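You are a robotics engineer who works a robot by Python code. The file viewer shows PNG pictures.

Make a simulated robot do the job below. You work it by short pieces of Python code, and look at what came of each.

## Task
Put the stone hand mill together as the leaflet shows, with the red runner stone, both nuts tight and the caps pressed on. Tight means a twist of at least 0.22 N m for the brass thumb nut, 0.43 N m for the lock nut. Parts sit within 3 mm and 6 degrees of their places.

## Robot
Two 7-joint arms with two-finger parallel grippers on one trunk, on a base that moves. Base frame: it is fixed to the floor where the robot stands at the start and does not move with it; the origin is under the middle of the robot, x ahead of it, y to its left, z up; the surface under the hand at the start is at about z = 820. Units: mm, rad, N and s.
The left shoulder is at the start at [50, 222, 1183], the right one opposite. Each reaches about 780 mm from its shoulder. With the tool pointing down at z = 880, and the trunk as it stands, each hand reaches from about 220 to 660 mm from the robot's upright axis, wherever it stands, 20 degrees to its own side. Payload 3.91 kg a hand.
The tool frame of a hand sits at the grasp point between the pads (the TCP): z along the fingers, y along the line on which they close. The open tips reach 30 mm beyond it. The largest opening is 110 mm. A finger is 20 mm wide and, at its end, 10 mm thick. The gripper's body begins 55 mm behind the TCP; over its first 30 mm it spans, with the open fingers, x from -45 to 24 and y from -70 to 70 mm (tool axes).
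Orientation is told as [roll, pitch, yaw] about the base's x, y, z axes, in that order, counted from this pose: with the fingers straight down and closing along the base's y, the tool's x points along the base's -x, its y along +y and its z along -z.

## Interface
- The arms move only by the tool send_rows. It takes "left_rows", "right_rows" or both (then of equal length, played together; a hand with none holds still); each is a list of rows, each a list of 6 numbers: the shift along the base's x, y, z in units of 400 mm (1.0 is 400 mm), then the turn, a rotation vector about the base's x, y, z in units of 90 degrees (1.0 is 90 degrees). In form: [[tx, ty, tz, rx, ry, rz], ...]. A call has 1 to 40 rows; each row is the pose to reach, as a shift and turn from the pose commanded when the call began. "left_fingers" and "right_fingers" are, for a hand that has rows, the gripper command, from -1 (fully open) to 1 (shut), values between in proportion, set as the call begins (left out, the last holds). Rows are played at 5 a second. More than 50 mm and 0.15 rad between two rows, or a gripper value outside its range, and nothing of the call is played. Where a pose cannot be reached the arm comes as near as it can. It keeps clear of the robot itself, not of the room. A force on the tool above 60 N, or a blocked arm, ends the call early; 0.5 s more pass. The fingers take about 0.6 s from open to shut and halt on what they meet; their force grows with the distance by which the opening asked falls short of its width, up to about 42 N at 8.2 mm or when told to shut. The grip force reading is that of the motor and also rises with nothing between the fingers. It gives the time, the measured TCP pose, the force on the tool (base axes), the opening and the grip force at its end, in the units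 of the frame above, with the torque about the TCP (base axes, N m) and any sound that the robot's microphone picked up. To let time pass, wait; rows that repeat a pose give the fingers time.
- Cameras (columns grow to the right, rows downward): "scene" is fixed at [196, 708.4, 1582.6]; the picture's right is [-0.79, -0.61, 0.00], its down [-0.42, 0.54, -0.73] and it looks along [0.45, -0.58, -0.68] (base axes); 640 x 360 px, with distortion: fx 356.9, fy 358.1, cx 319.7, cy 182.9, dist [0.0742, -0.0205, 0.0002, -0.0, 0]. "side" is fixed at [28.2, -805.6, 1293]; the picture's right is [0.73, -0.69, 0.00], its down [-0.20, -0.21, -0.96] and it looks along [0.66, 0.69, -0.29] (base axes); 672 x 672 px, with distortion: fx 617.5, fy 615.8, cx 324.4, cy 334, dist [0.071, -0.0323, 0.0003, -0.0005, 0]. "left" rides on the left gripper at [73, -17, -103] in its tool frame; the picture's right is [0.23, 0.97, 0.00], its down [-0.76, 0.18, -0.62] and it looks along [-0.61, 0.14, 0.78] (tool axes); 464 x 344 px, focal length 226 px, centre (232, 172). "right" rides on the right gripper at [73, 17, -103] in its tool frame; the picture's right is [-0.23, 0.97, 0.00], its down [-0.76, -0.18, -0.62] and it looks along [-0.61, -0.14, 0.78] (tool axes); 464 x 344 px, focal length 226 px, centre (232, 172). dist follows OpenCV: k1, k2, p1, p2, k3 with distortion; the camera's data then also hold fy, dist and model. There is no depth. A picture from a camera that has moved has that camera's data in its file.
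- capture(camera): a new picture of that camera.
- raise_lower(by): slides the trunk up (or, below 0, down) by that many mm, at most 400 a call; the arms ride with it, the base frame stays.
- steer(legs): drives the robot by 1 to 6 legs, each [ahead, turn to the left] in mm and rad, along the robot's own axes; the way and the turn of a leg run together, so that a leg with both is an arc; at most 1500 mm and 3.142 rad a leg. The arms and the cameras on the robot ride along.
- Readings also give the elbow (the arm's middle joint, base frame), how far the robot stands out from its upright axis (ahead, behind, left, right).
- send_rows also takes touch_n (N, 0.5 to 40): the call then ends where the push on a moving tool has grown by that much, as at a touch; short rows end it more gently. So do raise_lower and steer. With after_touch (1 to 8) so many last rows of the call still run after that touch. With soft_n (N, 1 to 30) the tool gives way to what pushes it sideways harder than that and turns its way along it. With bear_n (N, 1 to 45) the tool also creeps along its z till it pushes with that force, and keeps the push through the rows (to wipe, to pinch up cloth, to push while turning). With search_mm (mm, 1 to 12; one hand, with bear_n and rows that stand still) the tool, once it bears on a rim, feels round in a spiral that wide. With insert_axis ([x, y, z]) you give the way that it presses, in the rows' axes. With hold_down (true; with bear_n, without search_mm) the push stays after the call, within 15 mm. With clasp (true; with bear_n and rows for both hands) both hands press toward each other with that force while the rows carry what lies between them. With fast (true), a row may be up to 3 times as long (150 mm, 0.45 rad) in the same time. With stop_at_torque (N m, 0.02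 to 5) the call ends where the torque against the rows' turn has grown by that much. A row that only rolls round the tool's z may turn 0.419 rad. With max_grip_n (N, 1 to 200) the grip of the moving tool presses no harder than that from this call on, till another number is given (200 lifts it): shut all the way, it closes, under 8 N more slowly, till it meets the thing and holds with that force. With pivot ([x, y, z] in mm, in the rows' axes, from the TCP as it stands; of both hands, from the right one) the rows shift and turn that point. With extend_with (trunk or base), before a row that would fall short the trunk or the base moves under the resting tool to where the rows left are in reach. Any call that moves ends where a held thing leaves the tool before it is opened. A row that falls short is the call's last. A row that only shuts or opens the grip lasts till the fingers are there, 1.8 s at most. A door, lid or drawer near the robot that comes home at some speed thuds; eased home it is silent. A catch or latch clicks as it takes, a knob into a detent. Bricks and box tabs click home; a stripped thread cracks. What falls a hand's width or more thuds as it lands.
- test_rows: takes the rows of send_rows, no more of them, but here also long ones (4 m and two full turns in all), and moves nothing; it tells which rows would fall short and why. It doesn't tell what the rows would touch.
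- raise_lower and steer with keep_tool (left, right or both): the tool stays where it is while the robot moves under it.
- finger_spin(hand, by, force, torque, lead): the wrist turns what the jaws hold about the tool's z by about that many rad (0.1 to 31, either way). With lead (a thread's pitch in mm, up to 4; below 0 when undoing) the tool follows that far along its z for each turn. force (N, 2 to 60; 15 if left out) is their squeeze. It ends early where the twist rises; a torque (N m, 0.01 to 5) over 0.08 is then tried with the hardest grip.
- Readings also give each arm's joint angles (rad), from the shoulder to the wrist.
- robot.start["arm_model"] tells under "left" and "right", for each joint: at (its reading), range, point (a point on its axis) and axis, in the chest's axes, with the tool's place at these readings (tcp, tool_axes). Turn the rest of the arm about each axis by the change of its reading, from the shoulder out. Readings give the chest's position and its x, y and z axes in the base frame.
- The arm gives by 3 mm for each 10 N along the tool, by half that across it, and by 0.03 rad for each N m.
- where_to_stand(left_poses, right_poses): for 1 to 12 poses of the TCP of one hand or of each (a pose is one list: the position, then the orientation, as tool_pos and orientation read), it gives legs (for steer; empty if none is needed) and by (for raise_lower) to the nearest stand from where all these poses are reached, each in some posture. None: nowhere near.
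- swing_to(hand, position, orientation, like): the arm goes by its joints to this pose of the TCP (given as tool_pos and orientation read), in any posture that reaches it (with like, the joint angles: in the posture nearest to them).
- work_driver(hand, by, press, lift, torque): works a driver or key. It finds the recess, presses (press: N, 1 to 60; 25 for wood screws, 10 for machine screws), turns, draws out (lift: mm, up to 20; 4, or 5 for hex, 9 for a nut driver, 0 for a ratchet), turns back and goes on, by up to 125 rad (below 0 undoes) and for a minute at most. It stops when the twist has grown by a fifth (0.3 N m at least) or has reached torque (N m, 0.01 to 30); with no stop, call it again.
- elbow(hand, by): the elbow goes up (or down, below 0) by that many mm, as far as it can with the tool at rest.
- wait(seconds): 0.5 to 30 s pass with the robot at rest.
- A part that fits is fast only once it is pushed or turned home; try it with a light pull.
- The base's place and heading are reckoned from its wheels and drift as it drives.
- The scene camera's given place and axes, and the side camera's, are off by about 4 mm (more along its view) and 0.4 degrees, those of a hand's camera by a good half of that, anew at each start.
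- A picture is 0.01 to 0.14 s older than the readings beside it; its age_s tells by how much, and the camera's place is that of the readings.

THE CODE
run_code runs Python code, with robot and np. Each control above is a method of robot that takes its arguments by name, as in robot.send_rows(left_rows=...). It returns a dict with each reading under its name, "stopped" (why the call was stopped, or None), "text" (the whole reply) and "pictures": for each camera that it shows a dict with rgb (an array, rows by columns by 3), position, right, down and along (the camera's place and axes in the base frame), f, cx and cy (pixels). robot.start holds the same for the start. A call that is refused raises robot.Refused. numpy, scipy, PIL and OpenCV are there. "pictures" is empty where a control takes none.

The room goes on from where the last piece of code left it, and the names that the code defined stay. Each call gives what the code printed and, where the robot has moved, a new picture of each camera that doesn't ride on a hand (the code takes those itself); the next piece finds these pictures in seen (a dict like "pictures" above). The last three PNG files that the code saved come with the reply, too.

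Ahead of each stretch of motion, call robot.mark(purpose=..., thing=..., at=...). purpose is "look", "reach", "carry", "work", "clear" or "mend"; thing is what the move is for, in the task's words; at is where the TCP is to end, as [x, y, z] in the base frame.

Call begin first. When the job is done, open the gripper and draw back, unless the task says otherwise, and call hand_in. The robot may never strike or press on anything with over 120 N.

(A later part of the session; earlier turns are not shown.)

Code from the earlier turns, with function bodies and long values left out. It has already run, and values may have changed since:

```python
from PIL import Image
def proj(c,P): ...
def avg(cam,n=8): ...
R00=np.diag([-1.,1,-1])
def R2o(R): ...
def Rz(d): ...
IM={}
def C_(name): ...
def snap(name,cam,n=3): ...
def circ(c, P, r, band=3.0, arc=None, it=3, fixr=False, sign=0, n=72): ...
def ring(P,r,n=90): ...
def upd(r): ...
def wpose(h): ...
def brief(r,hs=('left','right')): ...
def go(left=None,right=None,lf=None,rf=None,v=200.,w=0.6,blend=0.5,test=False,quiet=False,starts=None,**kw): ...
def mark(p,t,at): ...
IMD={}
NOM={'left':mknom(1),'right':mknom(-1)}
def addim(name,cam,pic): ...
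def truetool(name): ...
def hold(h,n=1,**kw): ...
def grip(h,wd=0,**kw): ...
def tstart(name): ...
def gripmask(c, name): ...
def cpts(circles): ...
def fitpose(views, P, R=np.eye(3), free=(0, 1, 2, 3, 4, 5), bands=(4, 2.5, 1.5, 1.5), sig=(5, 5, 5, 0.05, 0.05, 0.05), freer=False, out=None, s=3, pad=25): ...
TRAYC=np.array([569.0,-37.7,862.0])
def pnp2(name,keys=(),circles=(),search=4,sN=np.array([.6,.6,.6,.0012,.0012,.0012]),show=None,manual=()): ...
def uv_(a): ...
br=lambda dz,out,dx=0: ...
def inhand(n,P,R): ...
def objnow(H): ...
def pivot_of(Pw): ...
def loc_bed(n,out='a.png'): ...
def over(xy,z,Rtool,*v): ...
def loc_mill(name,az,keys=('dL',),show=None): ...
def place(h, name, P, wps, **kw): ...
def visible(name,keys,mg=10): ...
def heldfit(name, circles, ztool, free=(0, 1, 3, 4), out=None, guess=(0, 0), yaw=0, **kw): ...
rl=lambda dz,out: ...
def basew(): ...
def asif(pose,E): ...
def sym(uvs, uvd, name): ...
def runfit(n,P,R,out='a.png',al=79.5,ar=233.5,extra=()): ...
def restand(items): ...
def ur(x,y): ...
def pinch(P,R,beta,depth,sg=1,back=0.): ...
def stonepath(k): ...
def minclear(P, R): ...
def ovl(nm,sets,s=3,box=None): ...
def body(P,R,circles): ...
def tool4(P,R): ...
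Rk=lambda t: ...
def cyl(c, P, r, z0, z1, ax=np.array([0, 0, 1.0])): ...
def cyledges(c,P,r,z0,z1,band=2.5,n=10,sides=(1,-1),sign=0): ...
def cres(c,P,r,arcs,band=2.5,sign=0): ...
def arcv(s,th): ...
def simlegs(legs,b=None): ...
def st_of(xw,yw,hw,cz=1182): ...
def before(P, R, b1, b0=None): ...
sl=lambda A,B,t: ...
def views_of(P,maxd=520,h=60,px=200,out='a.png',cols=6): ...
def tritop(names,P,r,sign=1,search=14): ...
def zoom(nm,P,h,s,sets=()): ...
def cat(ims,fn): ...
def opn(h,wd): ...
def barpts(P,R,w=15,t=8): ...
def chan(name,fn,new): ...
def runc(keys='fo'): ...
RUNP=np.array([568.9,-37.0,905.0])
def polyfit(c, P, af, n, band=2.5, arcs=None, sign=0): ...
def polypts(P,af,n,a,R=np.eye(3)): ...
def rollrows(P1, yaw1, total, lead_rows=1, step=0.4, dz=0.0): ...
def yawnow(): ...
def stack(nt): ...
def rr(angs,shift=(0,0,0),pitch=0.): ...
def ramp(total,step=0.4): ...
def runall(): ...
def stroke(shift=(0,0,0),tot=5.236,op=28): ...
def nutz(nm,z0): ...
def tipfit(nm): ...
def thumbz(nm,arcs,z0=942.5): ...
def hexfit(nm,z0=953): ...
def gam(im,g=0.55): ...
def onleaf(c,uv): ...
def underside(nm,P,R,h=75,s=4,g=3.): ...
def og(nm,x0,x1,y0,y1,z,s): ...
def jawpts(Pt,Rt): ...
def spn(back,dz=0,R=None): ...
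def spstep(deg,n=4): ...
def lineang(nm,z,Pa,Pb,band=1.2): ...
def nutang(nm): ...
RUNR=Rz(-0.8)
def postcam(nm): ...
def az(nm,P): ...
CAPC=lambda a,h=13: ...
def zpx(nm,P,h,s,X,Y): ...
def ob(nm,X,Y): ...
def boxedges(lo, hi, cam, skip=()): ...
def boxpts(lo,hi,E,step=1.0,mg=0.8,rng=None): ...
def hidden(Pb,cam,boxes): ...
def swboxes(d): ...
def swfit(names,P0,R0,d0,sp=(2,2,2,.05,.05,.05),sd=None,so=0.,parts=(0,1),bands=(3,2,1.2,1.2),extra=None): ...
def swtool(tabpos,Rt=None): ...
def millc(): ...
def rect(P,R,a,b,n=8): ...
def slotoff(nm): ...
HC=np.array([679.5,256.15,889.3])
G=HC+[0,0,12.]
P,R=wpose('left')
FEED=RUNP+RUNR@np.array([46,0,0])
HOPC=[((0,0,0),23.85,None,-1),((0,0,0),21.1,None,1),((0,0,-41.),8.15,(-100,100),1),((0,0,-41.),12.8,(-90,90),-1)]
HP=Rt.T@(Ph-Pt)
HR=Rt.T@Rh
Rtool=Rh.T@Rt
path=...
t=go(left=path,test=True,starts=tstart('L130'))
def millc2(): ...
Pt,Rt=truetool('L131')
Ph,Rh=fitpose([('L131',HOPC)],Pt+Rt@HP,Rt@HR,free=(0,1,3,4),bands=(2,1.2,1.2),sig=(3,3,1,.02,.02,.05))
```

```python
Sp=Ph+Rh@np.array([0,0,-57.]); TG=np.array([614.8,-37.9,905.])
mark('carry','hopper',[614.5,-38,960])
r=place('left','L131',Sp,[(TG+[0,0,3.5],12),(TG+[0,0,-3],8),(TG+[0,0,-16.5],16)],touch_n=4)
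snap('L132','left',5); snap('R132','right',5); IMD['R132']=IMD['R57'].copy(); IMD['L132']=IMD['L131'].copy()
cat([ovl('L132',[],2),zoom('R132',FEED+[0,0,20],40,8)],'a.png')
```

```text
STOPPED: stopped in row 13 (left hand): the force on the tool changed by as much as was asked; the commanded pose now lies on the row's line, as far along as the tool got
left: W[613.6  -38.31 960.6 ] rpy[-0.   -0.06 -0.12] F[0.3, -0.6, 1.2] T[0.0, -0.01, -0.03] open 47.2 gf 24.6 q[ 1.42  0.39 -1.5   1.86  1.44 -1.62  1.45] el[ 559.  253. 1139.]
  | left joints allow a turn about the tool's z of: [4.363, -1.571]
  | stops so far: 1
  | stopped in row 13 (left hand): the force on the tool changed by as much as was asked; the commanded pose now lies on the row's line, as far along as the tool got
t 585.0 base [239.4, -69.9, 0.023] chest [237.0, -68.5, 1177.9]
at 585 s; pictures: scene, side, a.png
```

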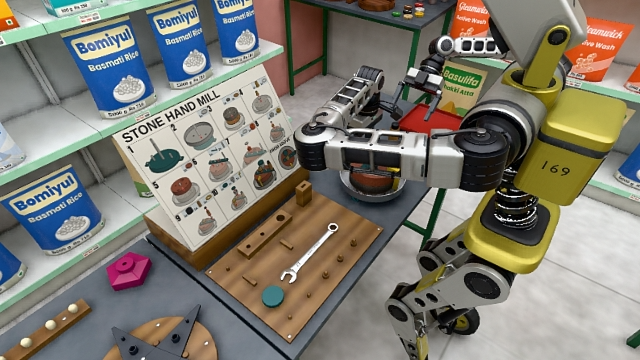

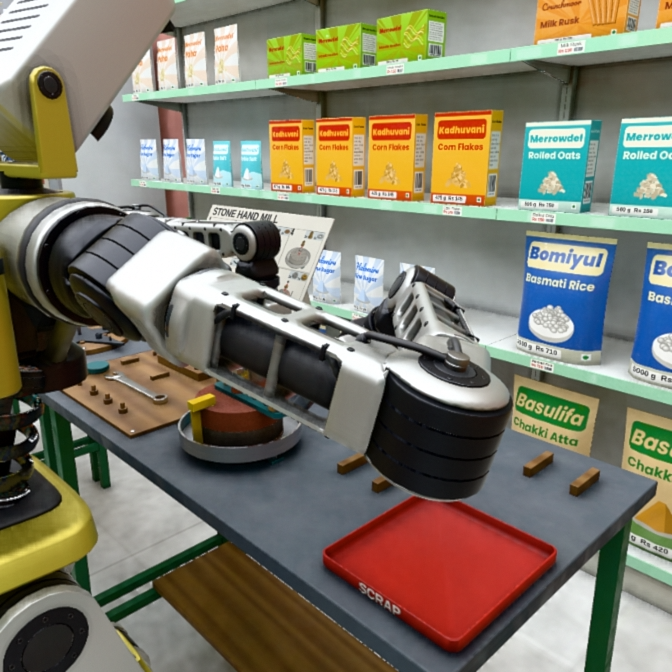

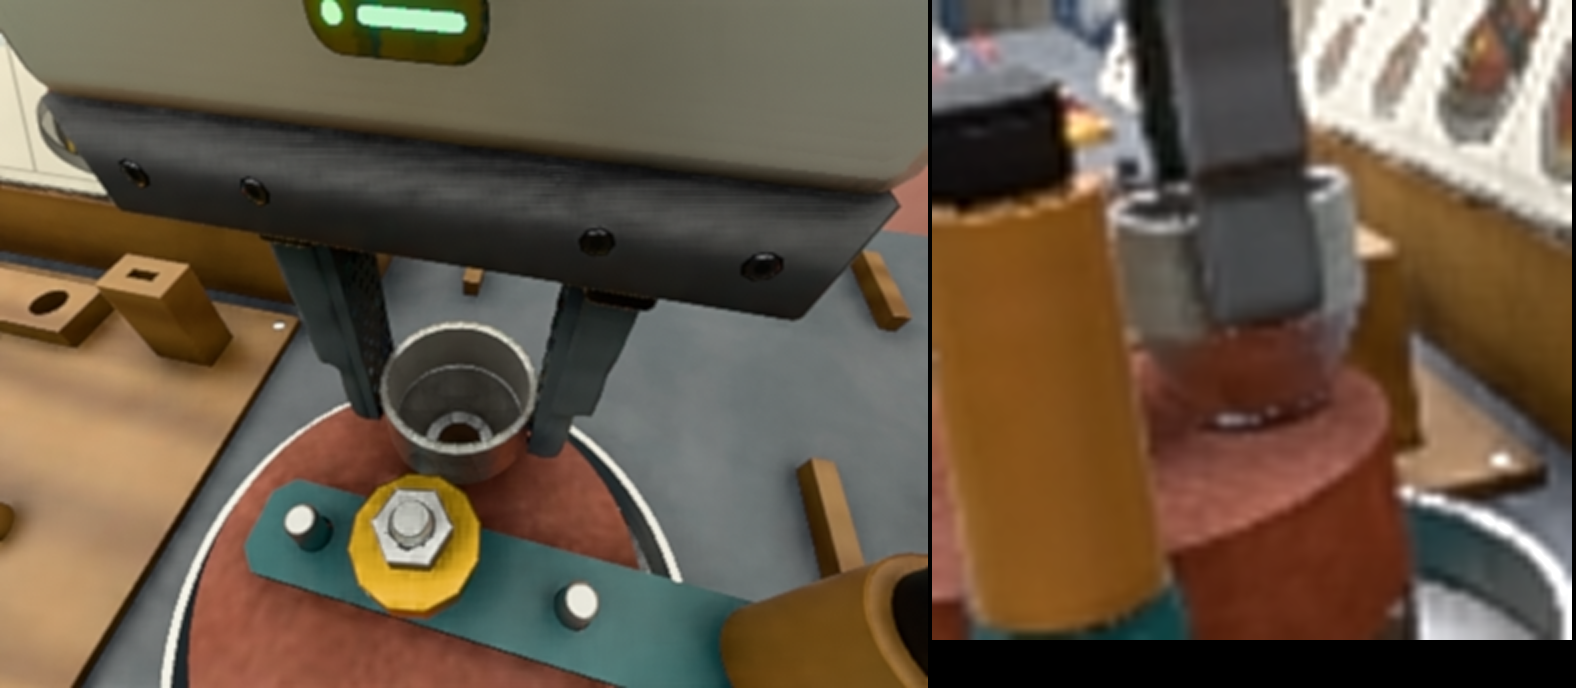

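```python
pnp2('L132',[],millc2()[1:],sN=np.array([1,1,.7,.002,.002,.002]))
Pt,Rt=truetool('L132')
HOPT,Rh=fitpose([('L132',HOPC)],Pt+Rt@HP,Rt@HR,free=(0,1,3,4),bands=(2,1.2,1.2),sig=(3,3,1,.02,.02,.05))
L0=np.array([538,433,838.])
for nm in('L112','L113'):
    for z in(836,839,842): print(nm,z,circ(C_(nm),np.array([538,433,z]),26,4,arc=(-100,130),sign=0))
    print(nm,'foot',circ(C_(nm),np.array([540,434,828.]),26,4,arc=(-20,100),sign=0))
ims=[zoom('L112',L0,45,6),zoom('L113',L0,45,6)]
for nm in IM:
    if IM[nm]['cam'] in NOM:
        c=C_(nm); d=L0-c['position']
        if d@c['along']>30 and np.linalg.norm(d)<520:
            u,v=proj(c,L0); H,W=c['rgb'].shape[:2]
            if 0<u<W and 0<v<H: print(nm,c['position'].round(),round(np.linalg.norm(d)),u.round(),v.round(),gripmask(c,nm)[int(v),int(u)] if 'open' in IM[nm] else None)
ims.append(zoom('sc130',L0,25,10))
cat(ims,'a.png')
```

```text
pnp L132 [-0.97 -0.26 -0.21] [-0.04 -0.66  0.24] res [] edge med 0.22 n 143
fit [614.56 -38.12 948.56] rot [0.36 0.11 0.7 ] n 106 med 0.13 
L112 836 (array([536.69, 434.07, 836.  ]), np.float64(25.61613027274714), 0.13552913342844342)
L112 839 (array([538.63, 435.45, 839.  ]), np.float64(25.217531672608782), 0.13304455801355886)
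L112 842 (array([540.57, 436.83, 842.  ]), np.float64(24.819238249042538), 0.13240378966495925)
L112 foot (array([536.97, 434.33, 828.  ]), np.float64(25.44218435609245), 0.11149261449354242)
L113 836 (array([535.72, 433.2 , 836.  ]), np.float64(25.96059800748732), 0.08882391339530571)
L113 839 (array([538.12, 434.87, 839.  ]), np.float64(25.465503094159555), 0.08685539971167344)
L113 842 (array([540.52, 436.54, 842.  ]), np.float64(24.971694210753), 0.08203034337951998)
L113 foot (array([536.37, 433.51, 828.  ]), np.float64(25.737131886730168), 0.08064882407913032)
L76 [438. 513. 997.] 204 278.0 167.0 1
L77 [440. 513. 969.] 182 286.0 187.0 1
L112 [ 661.  523. 1029.] 244 61.0 82.0 0
L113 [661. 521. 993.] 217 31.0 96.0 0
at 585 s; pictures: a.png
```

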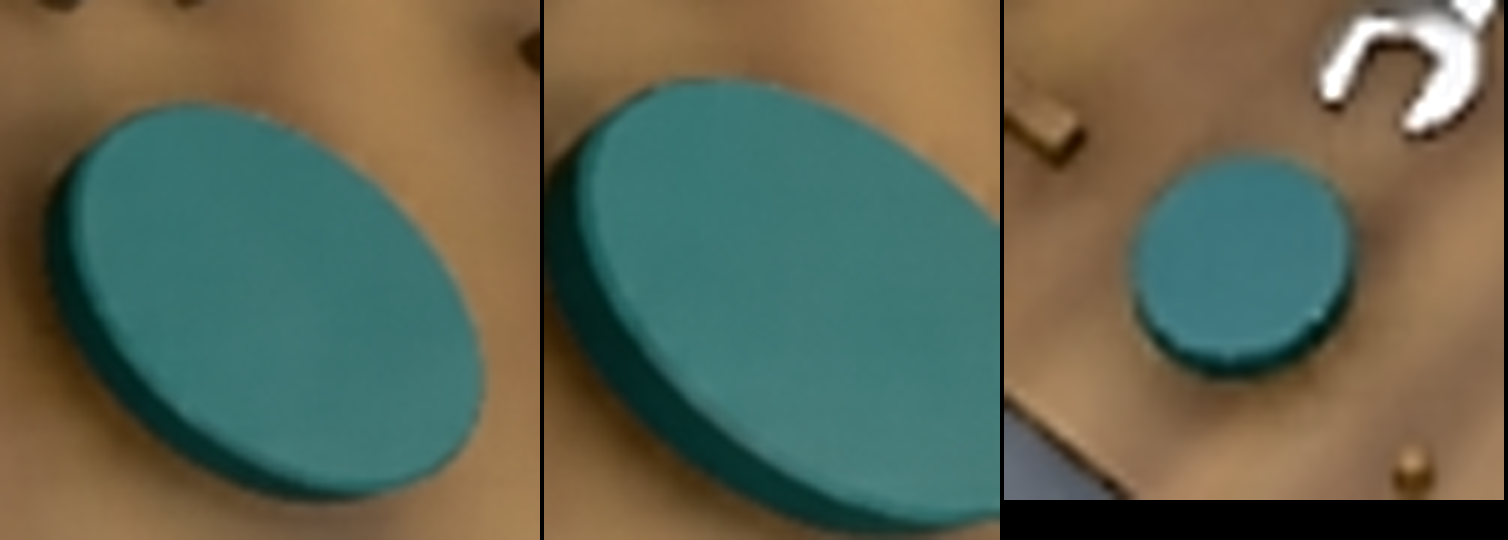

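```python
LID=np.array([536.6,433.9,836.8]); RL=Rz(-20)@R00
HV=LID+[0,0,46]
P,R=wpose('left')
path=[(P+[0,0,34],R,110),(np.array([600,90,1000.]),R00),(np.array([548,385,935.]),RL),(HV+[0,0,18],RL),(HV,RL,110)]
t=go(left=path,test=True)
if 'every row is in reach' in t['text']:
    mark('clear','hopper',P+[0,0,34])
    opn('left',64)
    mark('reach','teal lid',HV)
    r=go(left=path,v=225)
    snap('L133','left'); snap('R133','right'); IMD['R133']=IMD['R57'].copy()
    cat([ovl('L133',[ring(LID,26)],2),zoom('R133',FEED+[0,0,20],40,8)],'a.png')
```

```text
18 rows: every row is in reach
open 64.1 [0.3, 0.2, 0.1] None
left: W[537.1  434.67 883.1 ] rpy[ -0.4    0.06 -20.12] F[0.6, -0.2, 1.0] T[0.01, -0.01, 0.0] open 64.1 gf 0.0 q[ 1.17  1.67 -1.56  1.79  1.53 -1.18 -0.23] el[ 267.  454. 1184.]
  | left joints allow a turn about the tool's z of: [2.618, -3.142]
  | stops so far: 1
t 589.0 base [239.4, -69.9, 0.023] chest [237.3, -69.0, 1180.0]
at 589 s; pictures: scene, side, a.png
```

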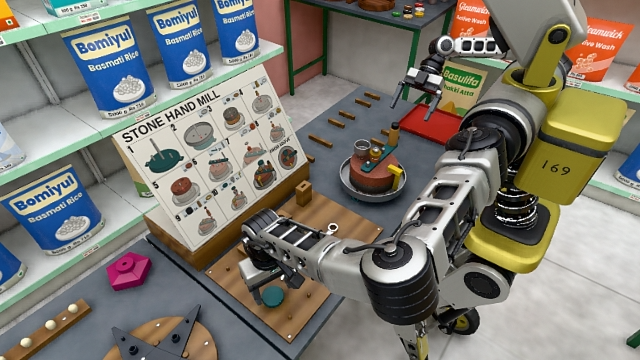

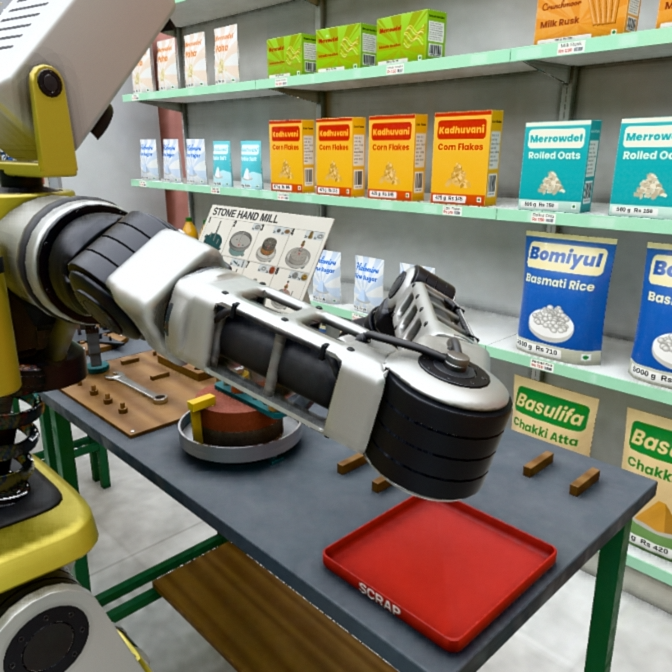

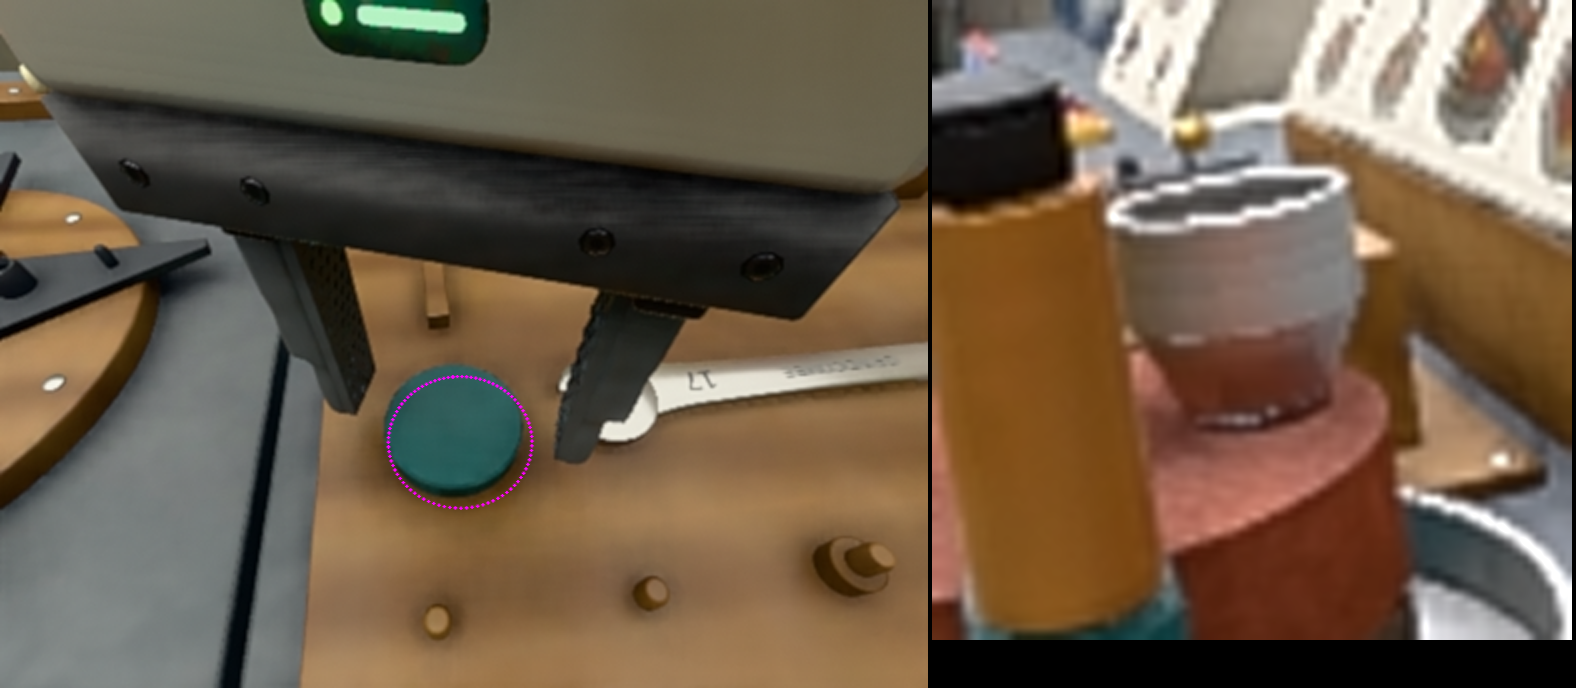

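```python
for z in(836,838,840,842,844):
    o=[]
    for nm,g,arc in(('L133',(543,435),(-75,75)),('L112',(536.7+(z-836)*.65,434+(z-836)*.46),(125,305)),('L113',(535.7+(z-836)*.8,433.2+(z-836)*.55),(200,305))):
        P_,r_,e=circ(C_(nm),np.array([g[0]-((z-836)*.5 if nm=='L133' else 0),g[1],z]),24.5,4,arc=None if nm!='L113' else (-60,140),sign=0); o.append((P_[:2].round(2),round(r_,2),round(e,2)))
    print(z,o)
print(C_('L133')['position'],IMD['L112'],IMD['L113'])
cat([zoom('L133',LID+[5,0,0],45,9),gam(zoom('L76',LID,55,6))],'a.png')
```

```text
836 [(array([543.37, 435.58]), np.float64(25.91), 0.12), (array([536.69, 434.11]), np.float64(25.6), 0.11), (array([535.68, 433.23]), np.float64(25.97), 0.11)]
838 [(array([542.28, 435.69]), np.float64(25.57), 0.12), (array([537.98, 435.03]), np.float64(25.33), 0.11), (array([537.28, 434.34]), np.float64(25.64), 0.1)]
840 [(array([541.19, 435.79]), np.float64(25.22), 0.11), (array([539.27, 435.96]), np.float64(25.07), 0.12), (array([538.89, 435.46]), np.float64(25.31), 0.1)]
842 [(array([540.11, 435.89]), np.float64(24.88), 0.12), (array([540.56, 436.88]), np.float64(24.8), 0.12), (array([540.51, 436.57]), np.float64(24.96), 0.1)]
844 [(array([539.02, 435.99]), np.float64(24.53), 0.12), (array([541.86, 437.8 ]), np.float64(24.54), 0.11), (array([542.08, 437.68]), np.float64(24.65), 0.1)]
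[461.66 443.2  986.46] [-0.25 -0.29 -0.04 -0.    0.    0.  ] [-0.01 -0.19 -0.03 -0.   -0.    0.  ]
at 589 s; pictures: a.png
```

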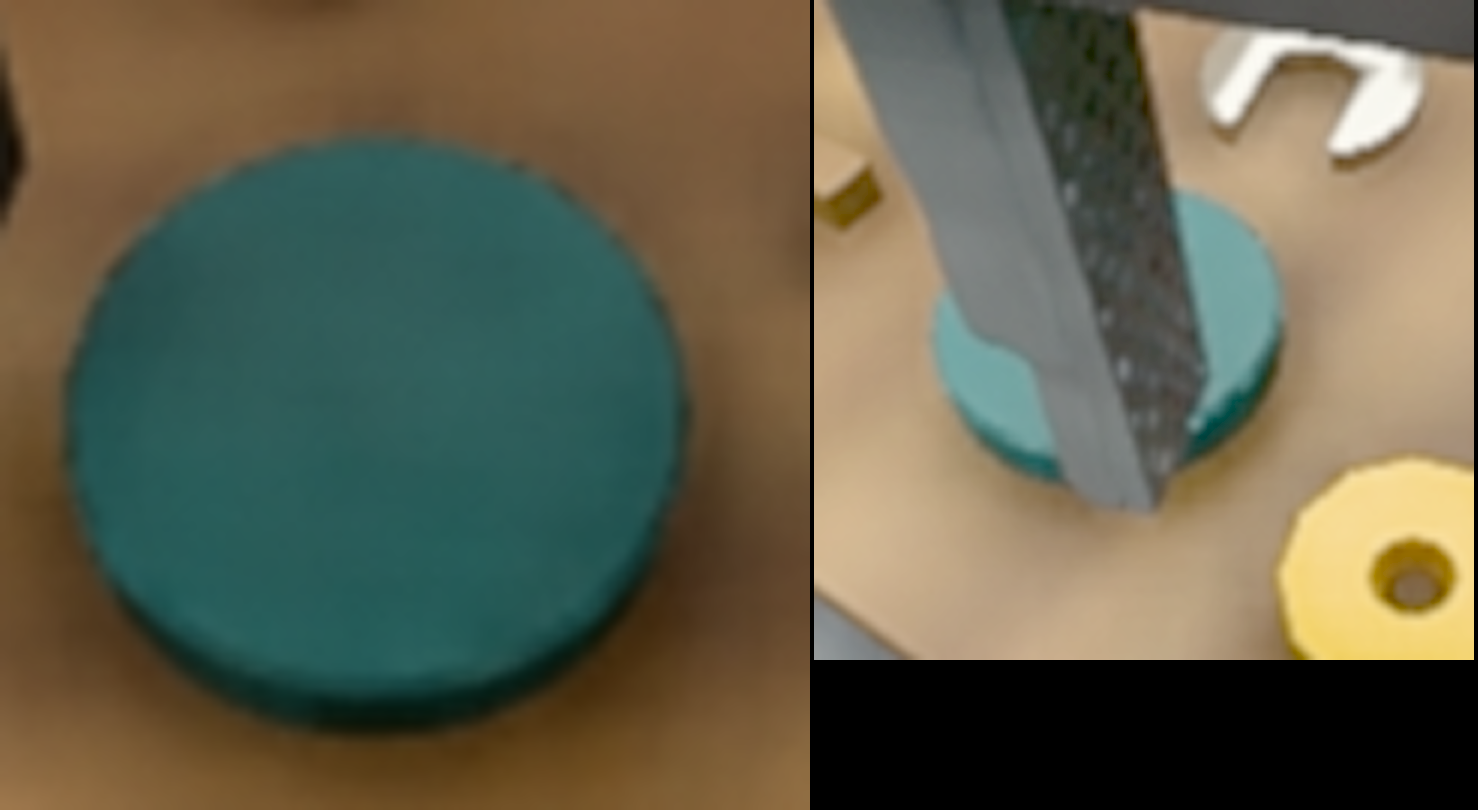

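```python
LID=np.array([540.3,435.87,841.7])
G=LID+[0,0,22.]
mark('reach','teal lid',G)
r=go(left=[(G+[0,0,12],RL),(G,RL)],v=55,starts=tstart('L133'))
r=grip('left',0,max_grip_n=200)
P,R=wpose('left')
mark('carry','teal lid',HOPT+[0,0,30])
r=go(left=[(P+[0,0,6],R,30),(P+[0,0,25],R,80)])
snap('L134','left',5)
LIDC=[((0,0,0),24.95,[(-62,62),(118,242)],0),((0,0,-8.),24.95,(130,230),1)]
Pt,Rt=truetool('L134')
Pl,Rl=fitpose([('L134',LIDC)],Pt+Rt@np.array([0,0,22.]),Rz(-20),free=(0,1,2,3,4),bands=(3,2,1.2,1.2),sig=(3,3,.3,.01,.01,.05),out='a.png')
print(Rt.T@(Pl-Pt))
```

```text
left: W[538.91 435.14 864.3 ] rpy[  0.11   0.   -19.66] F[0.8, 0.1, 0.9] T[0.0, 0.0, 0.02] open 64.1 gf 0.1 q[ 1.14  1.64 -1.59  1.76  1.51 -1.12 -0.22] el[ 273.  452. 1179.]
  | left joints allow a turn about the tool's z of: [2.793, -3.142]
  | stops so far: 1
t 590.3 base [239.4, -69.9, 0.023] chest [237.2, -69.0, 1180.0]
left: W[538.81 435.14 864.2 ] rpy[  0.11   0.   -19.66] F[0.0, 0.9, -0.3] T[-0.02, 0.0, -0.03] open 48.0 gf 41.8 q[ 1.14  1.64 -1.59  1.76  1.51 -1.12 -0.22] el[ 273.  452. 1179.]
  | left_mean force: [0.13, 0.23, -0.14]
  | right_mean force: [0.21, -0.12, 0.15]
  | left joints allow a turn about the tool's z of: [2.793, -3.142]
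  | stops so far: 1
t 591.3 base [239.4, -69.9, 0.023] chest [237.2, -69.0, 1180.0]
left: W[539.5  434.53 888.6 ] rpy[  0.11   0.   -19.66] F[-0.4, -0.1, 0.4] T[0.01, 0.01, 0.0] open 48.0 gf 41.2 q[ 1.16  1.67 -1.54  1.79  1.52 -1.19 -0.22] el[ 266.  451. 1183.]
  | left joints allow a turn about the tool's z of: [2.793, -3.142]
  | stops so far: 1
t 592.6 base [239.4, -69.9, 0.023] chest [237.2, -69.0, 1180.0]
fit [540.22 434.23 866.88] rot [  0.06   0.03 -20.  ] n 46 med 0.10 
[-0.59 -0.23 22.06]
at 593 s; pictures: scene, side, a.png
```

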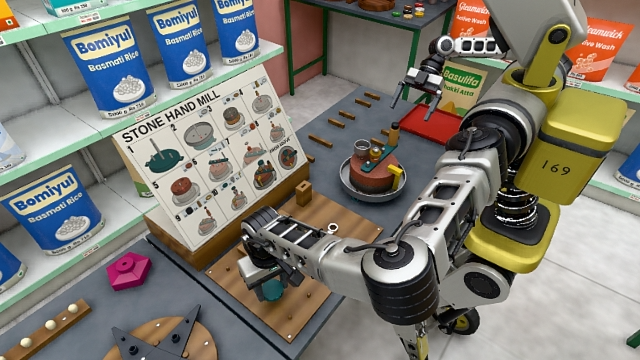

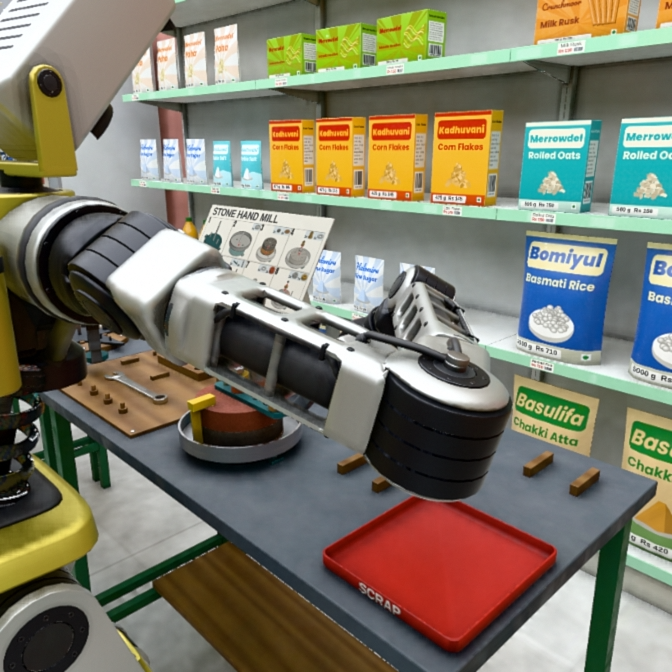

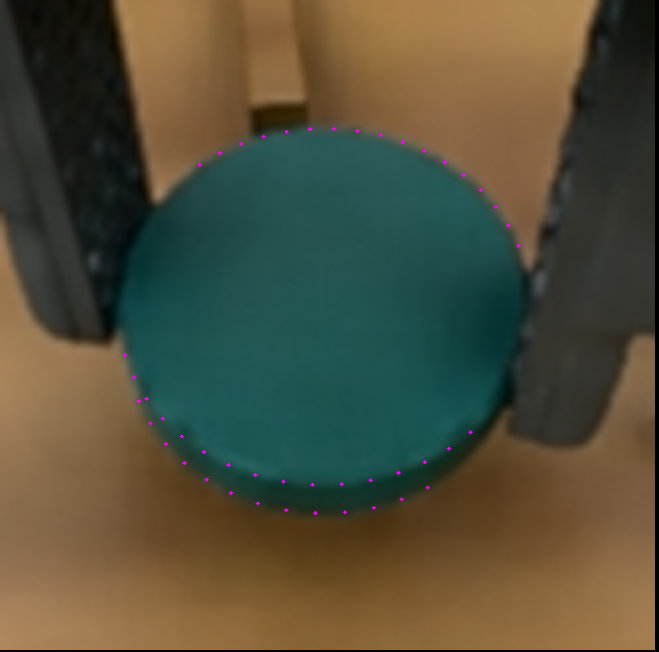

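```python
HP=Rt.T@(Pl-Pt); HR=Rt.T@Rl
Rtool=Rz(20)@Rt
path=[(np.array([548,410,925.]),Rt),(np.array([615,90,1008.]),Rtool),over(HOPT[:2]+[0,2],988,Rtool,150),over(HOPT[:2],970,Rtool,70)]
t=go(left=path,test=True,starts=tstart('L134'))
if 'every row is in reach' in t['text']:
    r=go(left=path,v=225,starts=tstart('L134'))
    snap('L135','left',5); snap('R135','right',5); IMD['R135']=IMD['R57'].copy()
    cat([ovl('L135',[],2),zoom('R135',HOPT,32,10)],'a.png')
```

```text
18 rows: every row is in reach
left: W[613.82 -37.21 992.2 ] rpy[ 0.17  0.17 -0.18] F[0.3, -0.1, -0.1] T[-0.01, -0.01, -0.01] open 48.0 gf 41.5 q[ 1.48  0.38 -1.47  1.86  1.52 -1.67  1.46] el[ 563.  254. 1157.]
  | left joints allow a turn about the tool's z of: [4.363, -1.571]
  | stops so far: 1
t 596.5 base [239.4, -69.9, 0.023] chest [236.9, -70.6, 1178.7]
at 596 s; pictures: scene, side, a.png
```

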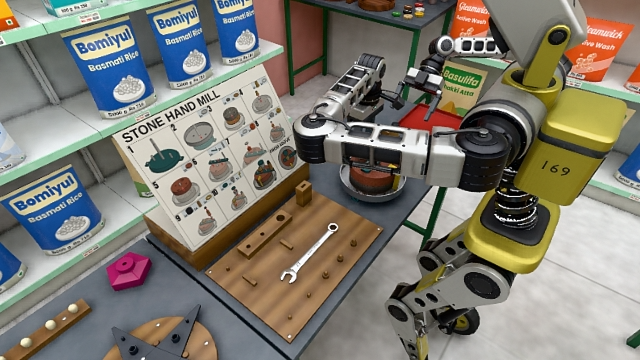

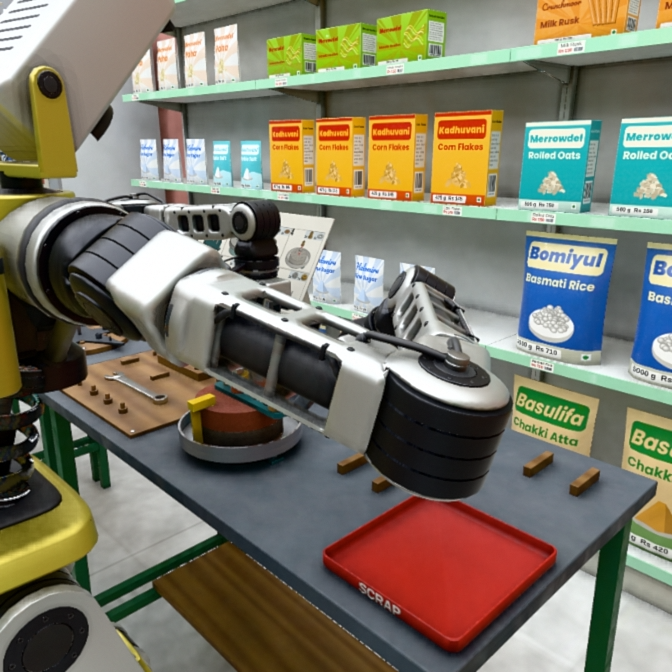

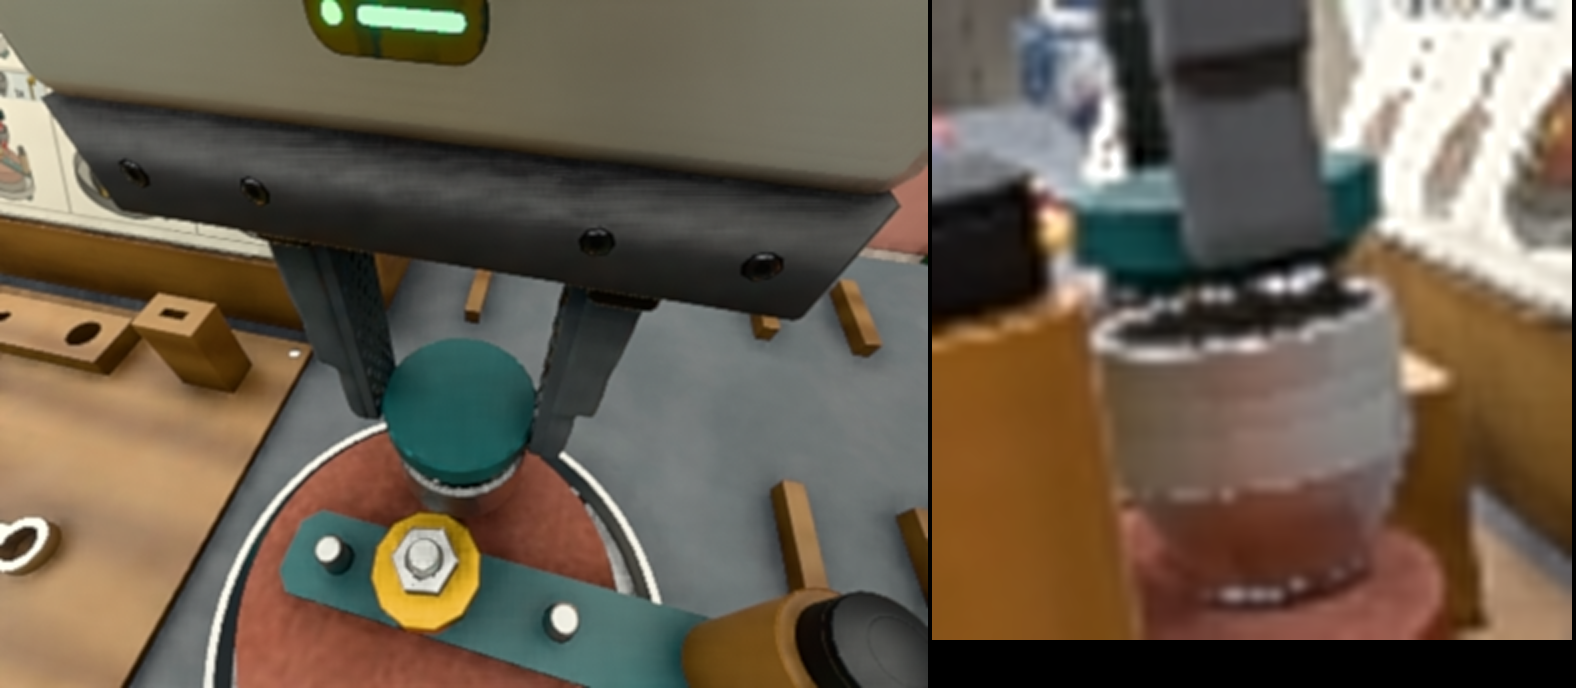

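```python
IMD['L135']=IMD['L131'].copy()
pnp2('L135',[],millc2()[1:],sN=np.array([1,1,.7,.002,.002,.002]))
Pt,Rt=truetool('L135'); print(Pt,np.degrees(R2o(Rt)))
Pl,Rl=fitpose([('L135',LIDC)],Pt+Rt@HP,Rt@HR,free=(0,1,3,4),bands=(2,1.2,1.2),sig=(3,3,.3,.005,.005,.05))
print(Rt.T@(Pl-Pt),'plug',Pl+Rl@[0,0,-14])
c=C_('L135')
for z in(948.,948.5): print(circ(c,np.array([614.6,-38,z]),23.85,1.5,arc=(125,235),fixr=True,sign=-1),circ(c,np.array([614.6,-38,z]),21.1,1.2,arc=(150,210),fixr=True,sign=1))
cat([zoom('L135',Pl-[0,0,12],50,8,[body(Pl,Rl,LIDC),ring(HOPT,23.85,60)]),zoom('R135',HOPT,26,14,[ring(Pl,24.95,50),ring(HOPT,23.85,50),ring(Pl-[0,0,14],20.8,50)])],'a.png')
```

```text
pnp L135 [-1.18  0.   -0.2 ] [-0.14 -0.61  0.22] res [] edge med 0.20 n 153
[614.4  -37.52 991.38] [0.5  0.33 0.39]
fit [614.85 -37.51 969.31] rot [0.32 0.44 0.07] n 41 med 0.12 
[-0.58 -0.18 22.06] plug [614.74 -37.43 955.32]
(array([614.59, -38.17, 948.  ]), 23.85, 0.08772178037845535) (array([614.14, -37.65, 948.  ]), 21.1, 0.13147857701384957)
(array([614.43, -38.23, 948.5 ]), 23.85, 0.09445811086638756) (array([613.96, -37.72, 948.5 ]), 21.1, 0.13111692054971869)
at 596 s; pictures: a.png
```

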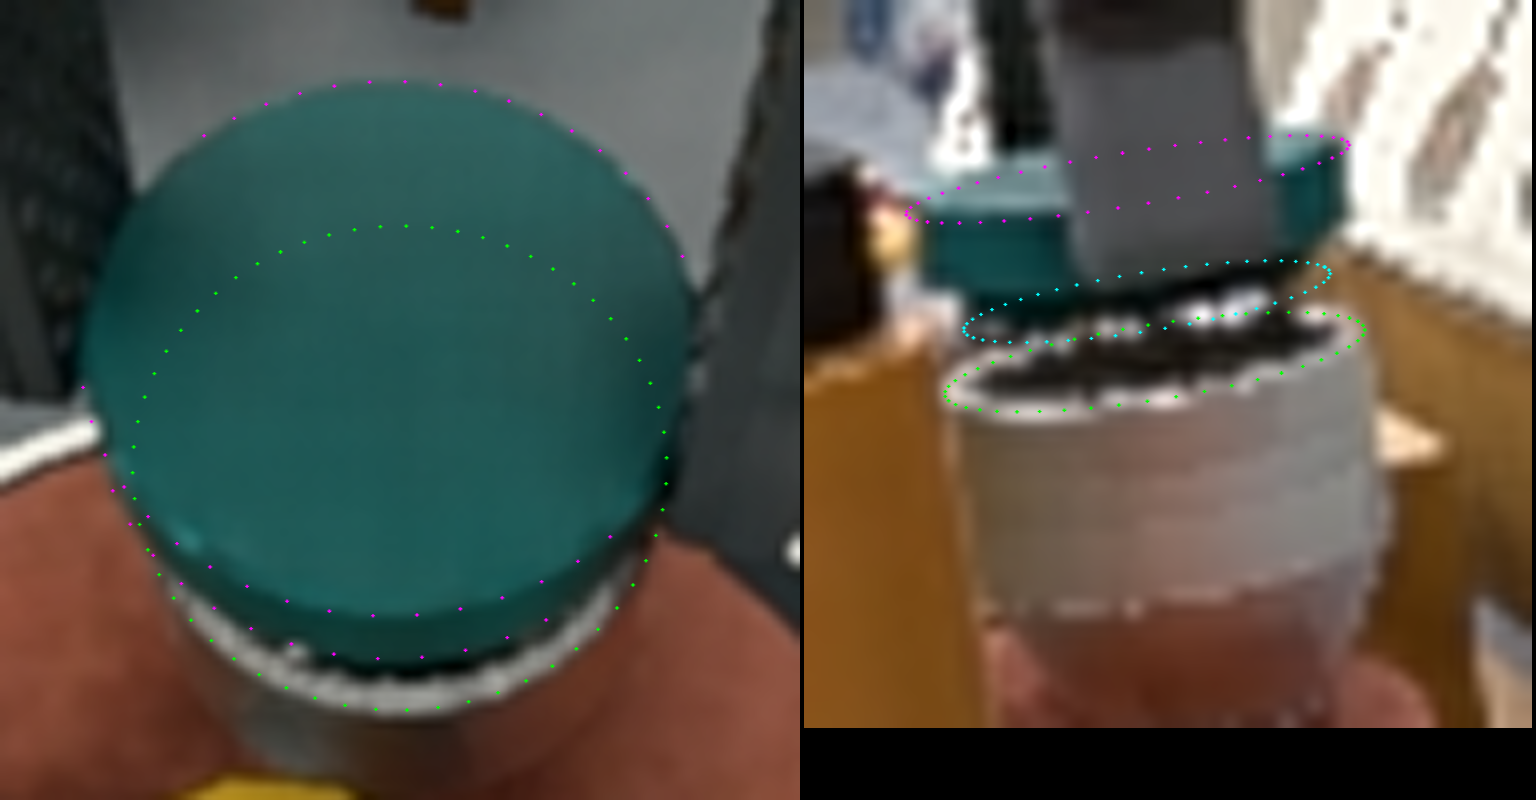

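```python
Sp=Pl+Rl@np.array([0,0,-14.]); TG=np.array([614.5,-38.1,948.3])
mark('carry','teal lid',[614,-38,978.5])
r=place('left','L135',Sp,[(TG+[0,0,3.5],12),(TG+[0,0,-2],8),(TG+[0,0,-8.5],10)],touch_n=5)
snap('L136','left',5); snap('R136','right',5); IMD['R136']=IMD['R57'].copy(); IMD['L136']=IMD['L135'].copy()
cat([zoom('L136',HOPT,50,7),zoom('R136',HOPT,26,14)],'a.png')
```

```text
STOPPED: stopped in row 11 (left hand): the force on the tool changed by as much as was asked; the commanded pose now lies on the row's line, as far along as the tool got
left: W[613.58 -39.31 979.6 ] rpy[ 0.23 -0.06  0.05] F[0.4, -0.4, 0.4] T[-0.02, -0.07, 0.06] open 48.0 gf 41.4 q[ 1.46  0.38 -1.48  1.86  1.49 -1.65  1.47] el[ 561.  254. 1151.]
  | left joints allow a turn about the tool's z of: [4.363, -1.571]
  | stops so far: 1
  | stopped in row 11 (left hand): the force on the tool changed by as much as was asked; the commanded pose now lies on the row's line, as far along as the tool got
t 599.2 base [239.4, -69.9, 0.023] chest [236.9, -70.6, 1178.6]
at 599 s; pictures: scene, side, a.png
```

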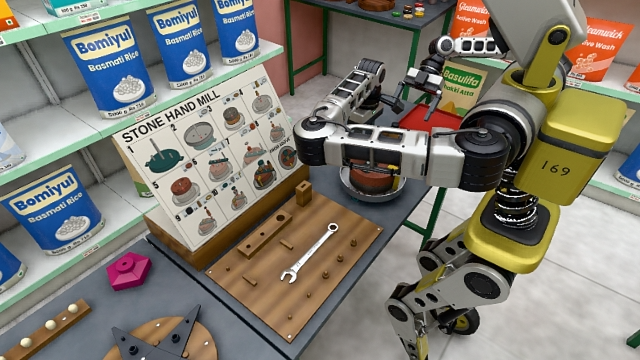

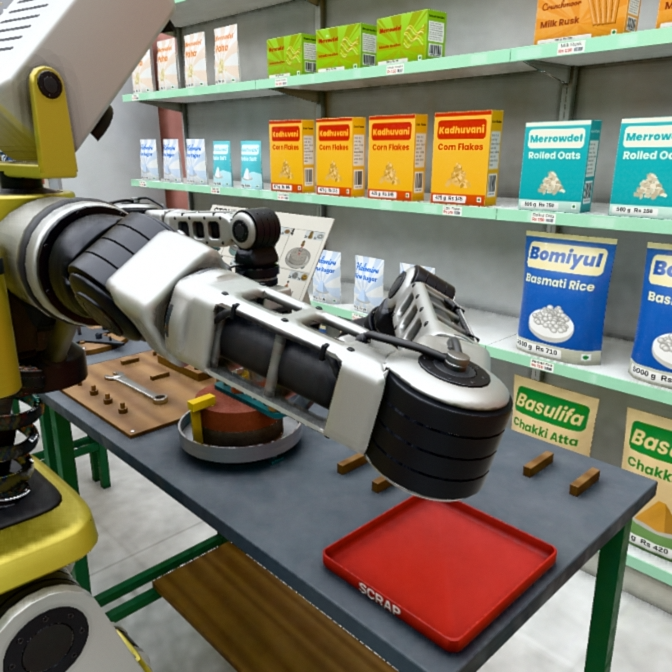

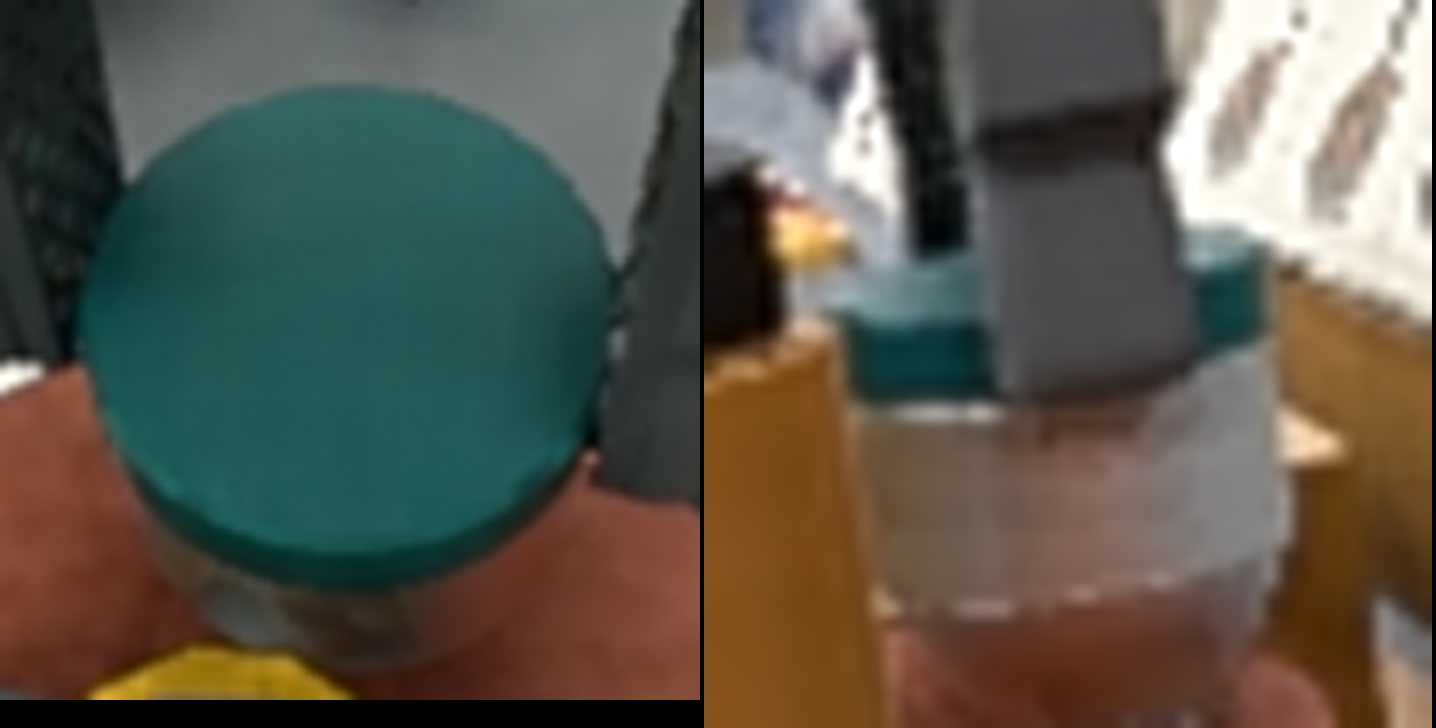

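```python
P,R=wpose('left')
mark('work','teal lid',P+[0,0,-0.6])
r=hold('left',7,bear_n=21)
snap('R137','right',5); IMD['R137']=IMD['R57'].copy(); snap('L137','left',3); IMD['L137']=IMD['L135'].copy()
cat([zoom('L137',HOPT,50,7),zoom('R137',HOPT,26,14)],'a.png')
```

```text
left: W[613.68 -39.41 979.4 ] rpy[ 0.11 -0.46 -0.01] F[-0.1, 0.0, 19.0] T[0.11, 0.07, -0.02] open 48.0 gf 41.9 q[ 1.46  0.38 -1.48  1.86  1.48 -1.65  1.46] el[ 562.  255. 1149.]
  | left_mean force: [-0.66, 1.29, 17.75]
  | right_mean force: [-0.12, -0.14, -0.19]
  | left joints allow a turn about the tool's z of: [4.363, -1.571]
  | heard: snap
  | stops so far: 1
t 600.8 base [239.4, -69.9, 0.023] chest [236.2, -70.4, 1178.3]
at 601 s; pictures: scene, side, a.png
```

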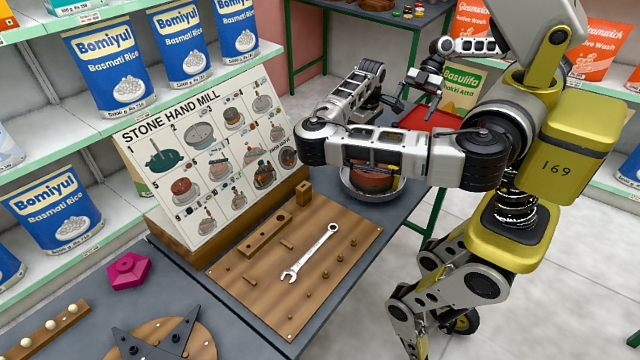

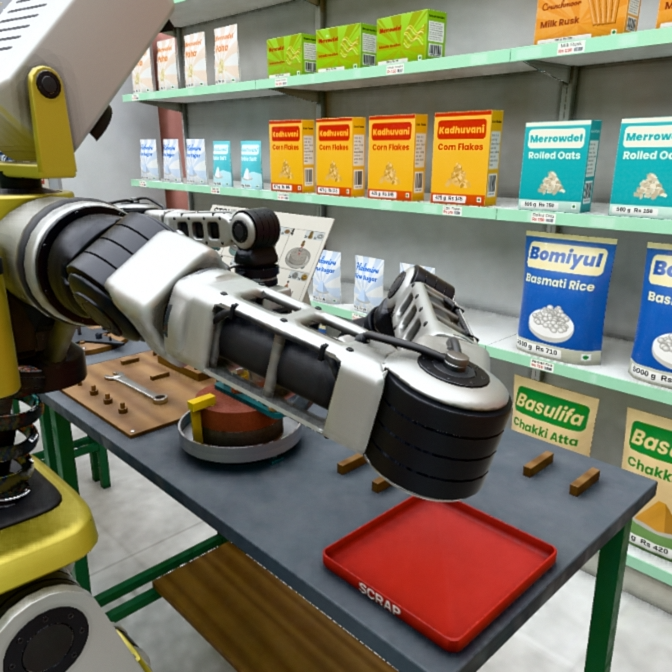

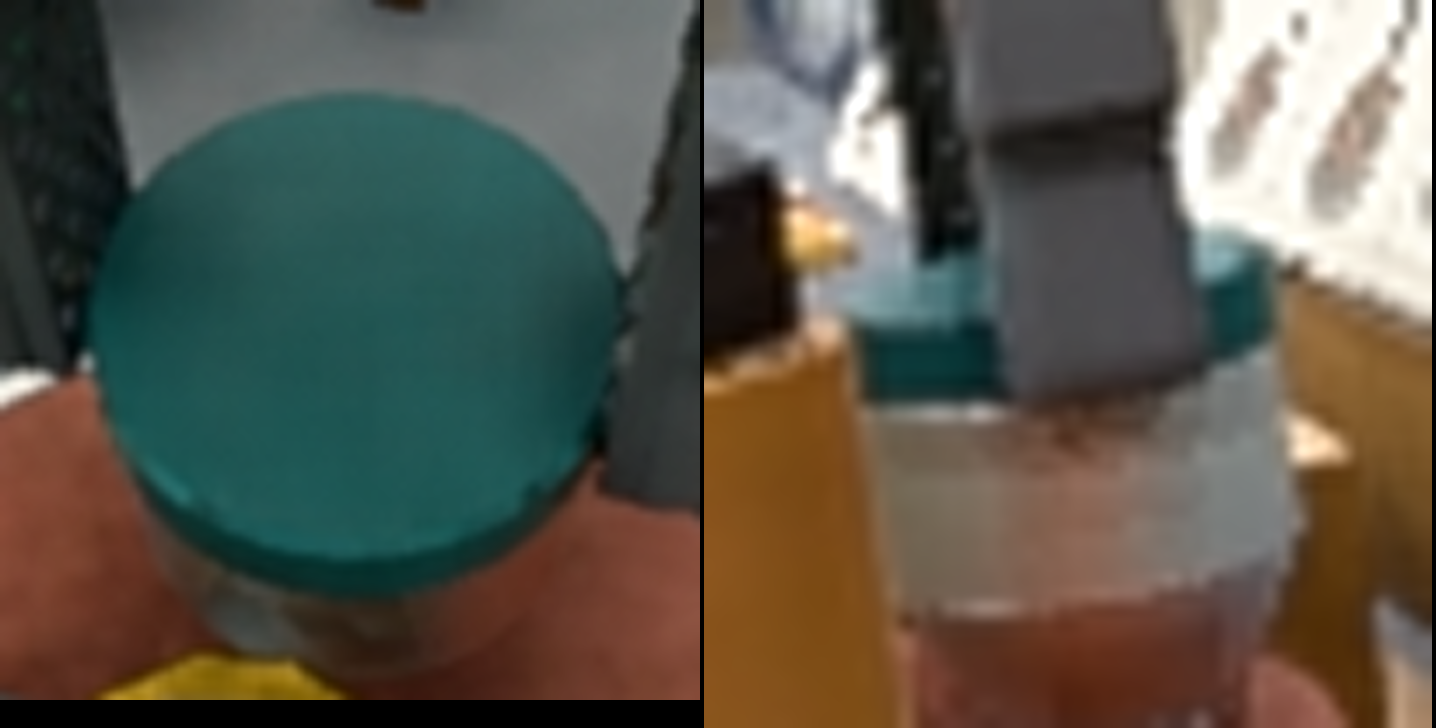

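```python
END=np.array([500,40,1015.])
mark('clear','teal lid',END)
r=upd(robot.send_rows(left_rows=[[0,0,4/400,0,0,0],[0,0,7/400,0,0,0]])); brief(r,['left'])
opn('left',72)
P,R=wpose('left')
path=[(P+[0,0,32],R,100),(END,R,180)]
t=go(left=path,test=True)
```

```text
left: W[613.78 -39.61 979.5 ] rpy[ 0.17 -0.11  0.05] F[-1.0, 0.1, 6.3] T[0.01, -0.07, 0.02] open 48.0 gf 42.3 q[ 1.46  0.38 -1.48  1.86  1.48 -1.65  1.47] el[ 562.  255. 1149.]
  | left joints allow a turn about the tool's z of: [4.363, -1.571]
  | stops so far: 1
t 601.4 base [239.4, -69.9, 0.023] chest [236.9, -68.8, 1178.3]
open 71.9 [1.4, 0.8, -0.5] None
8 rows: every row is in reach
at 602 s; pictures: scene, side
```

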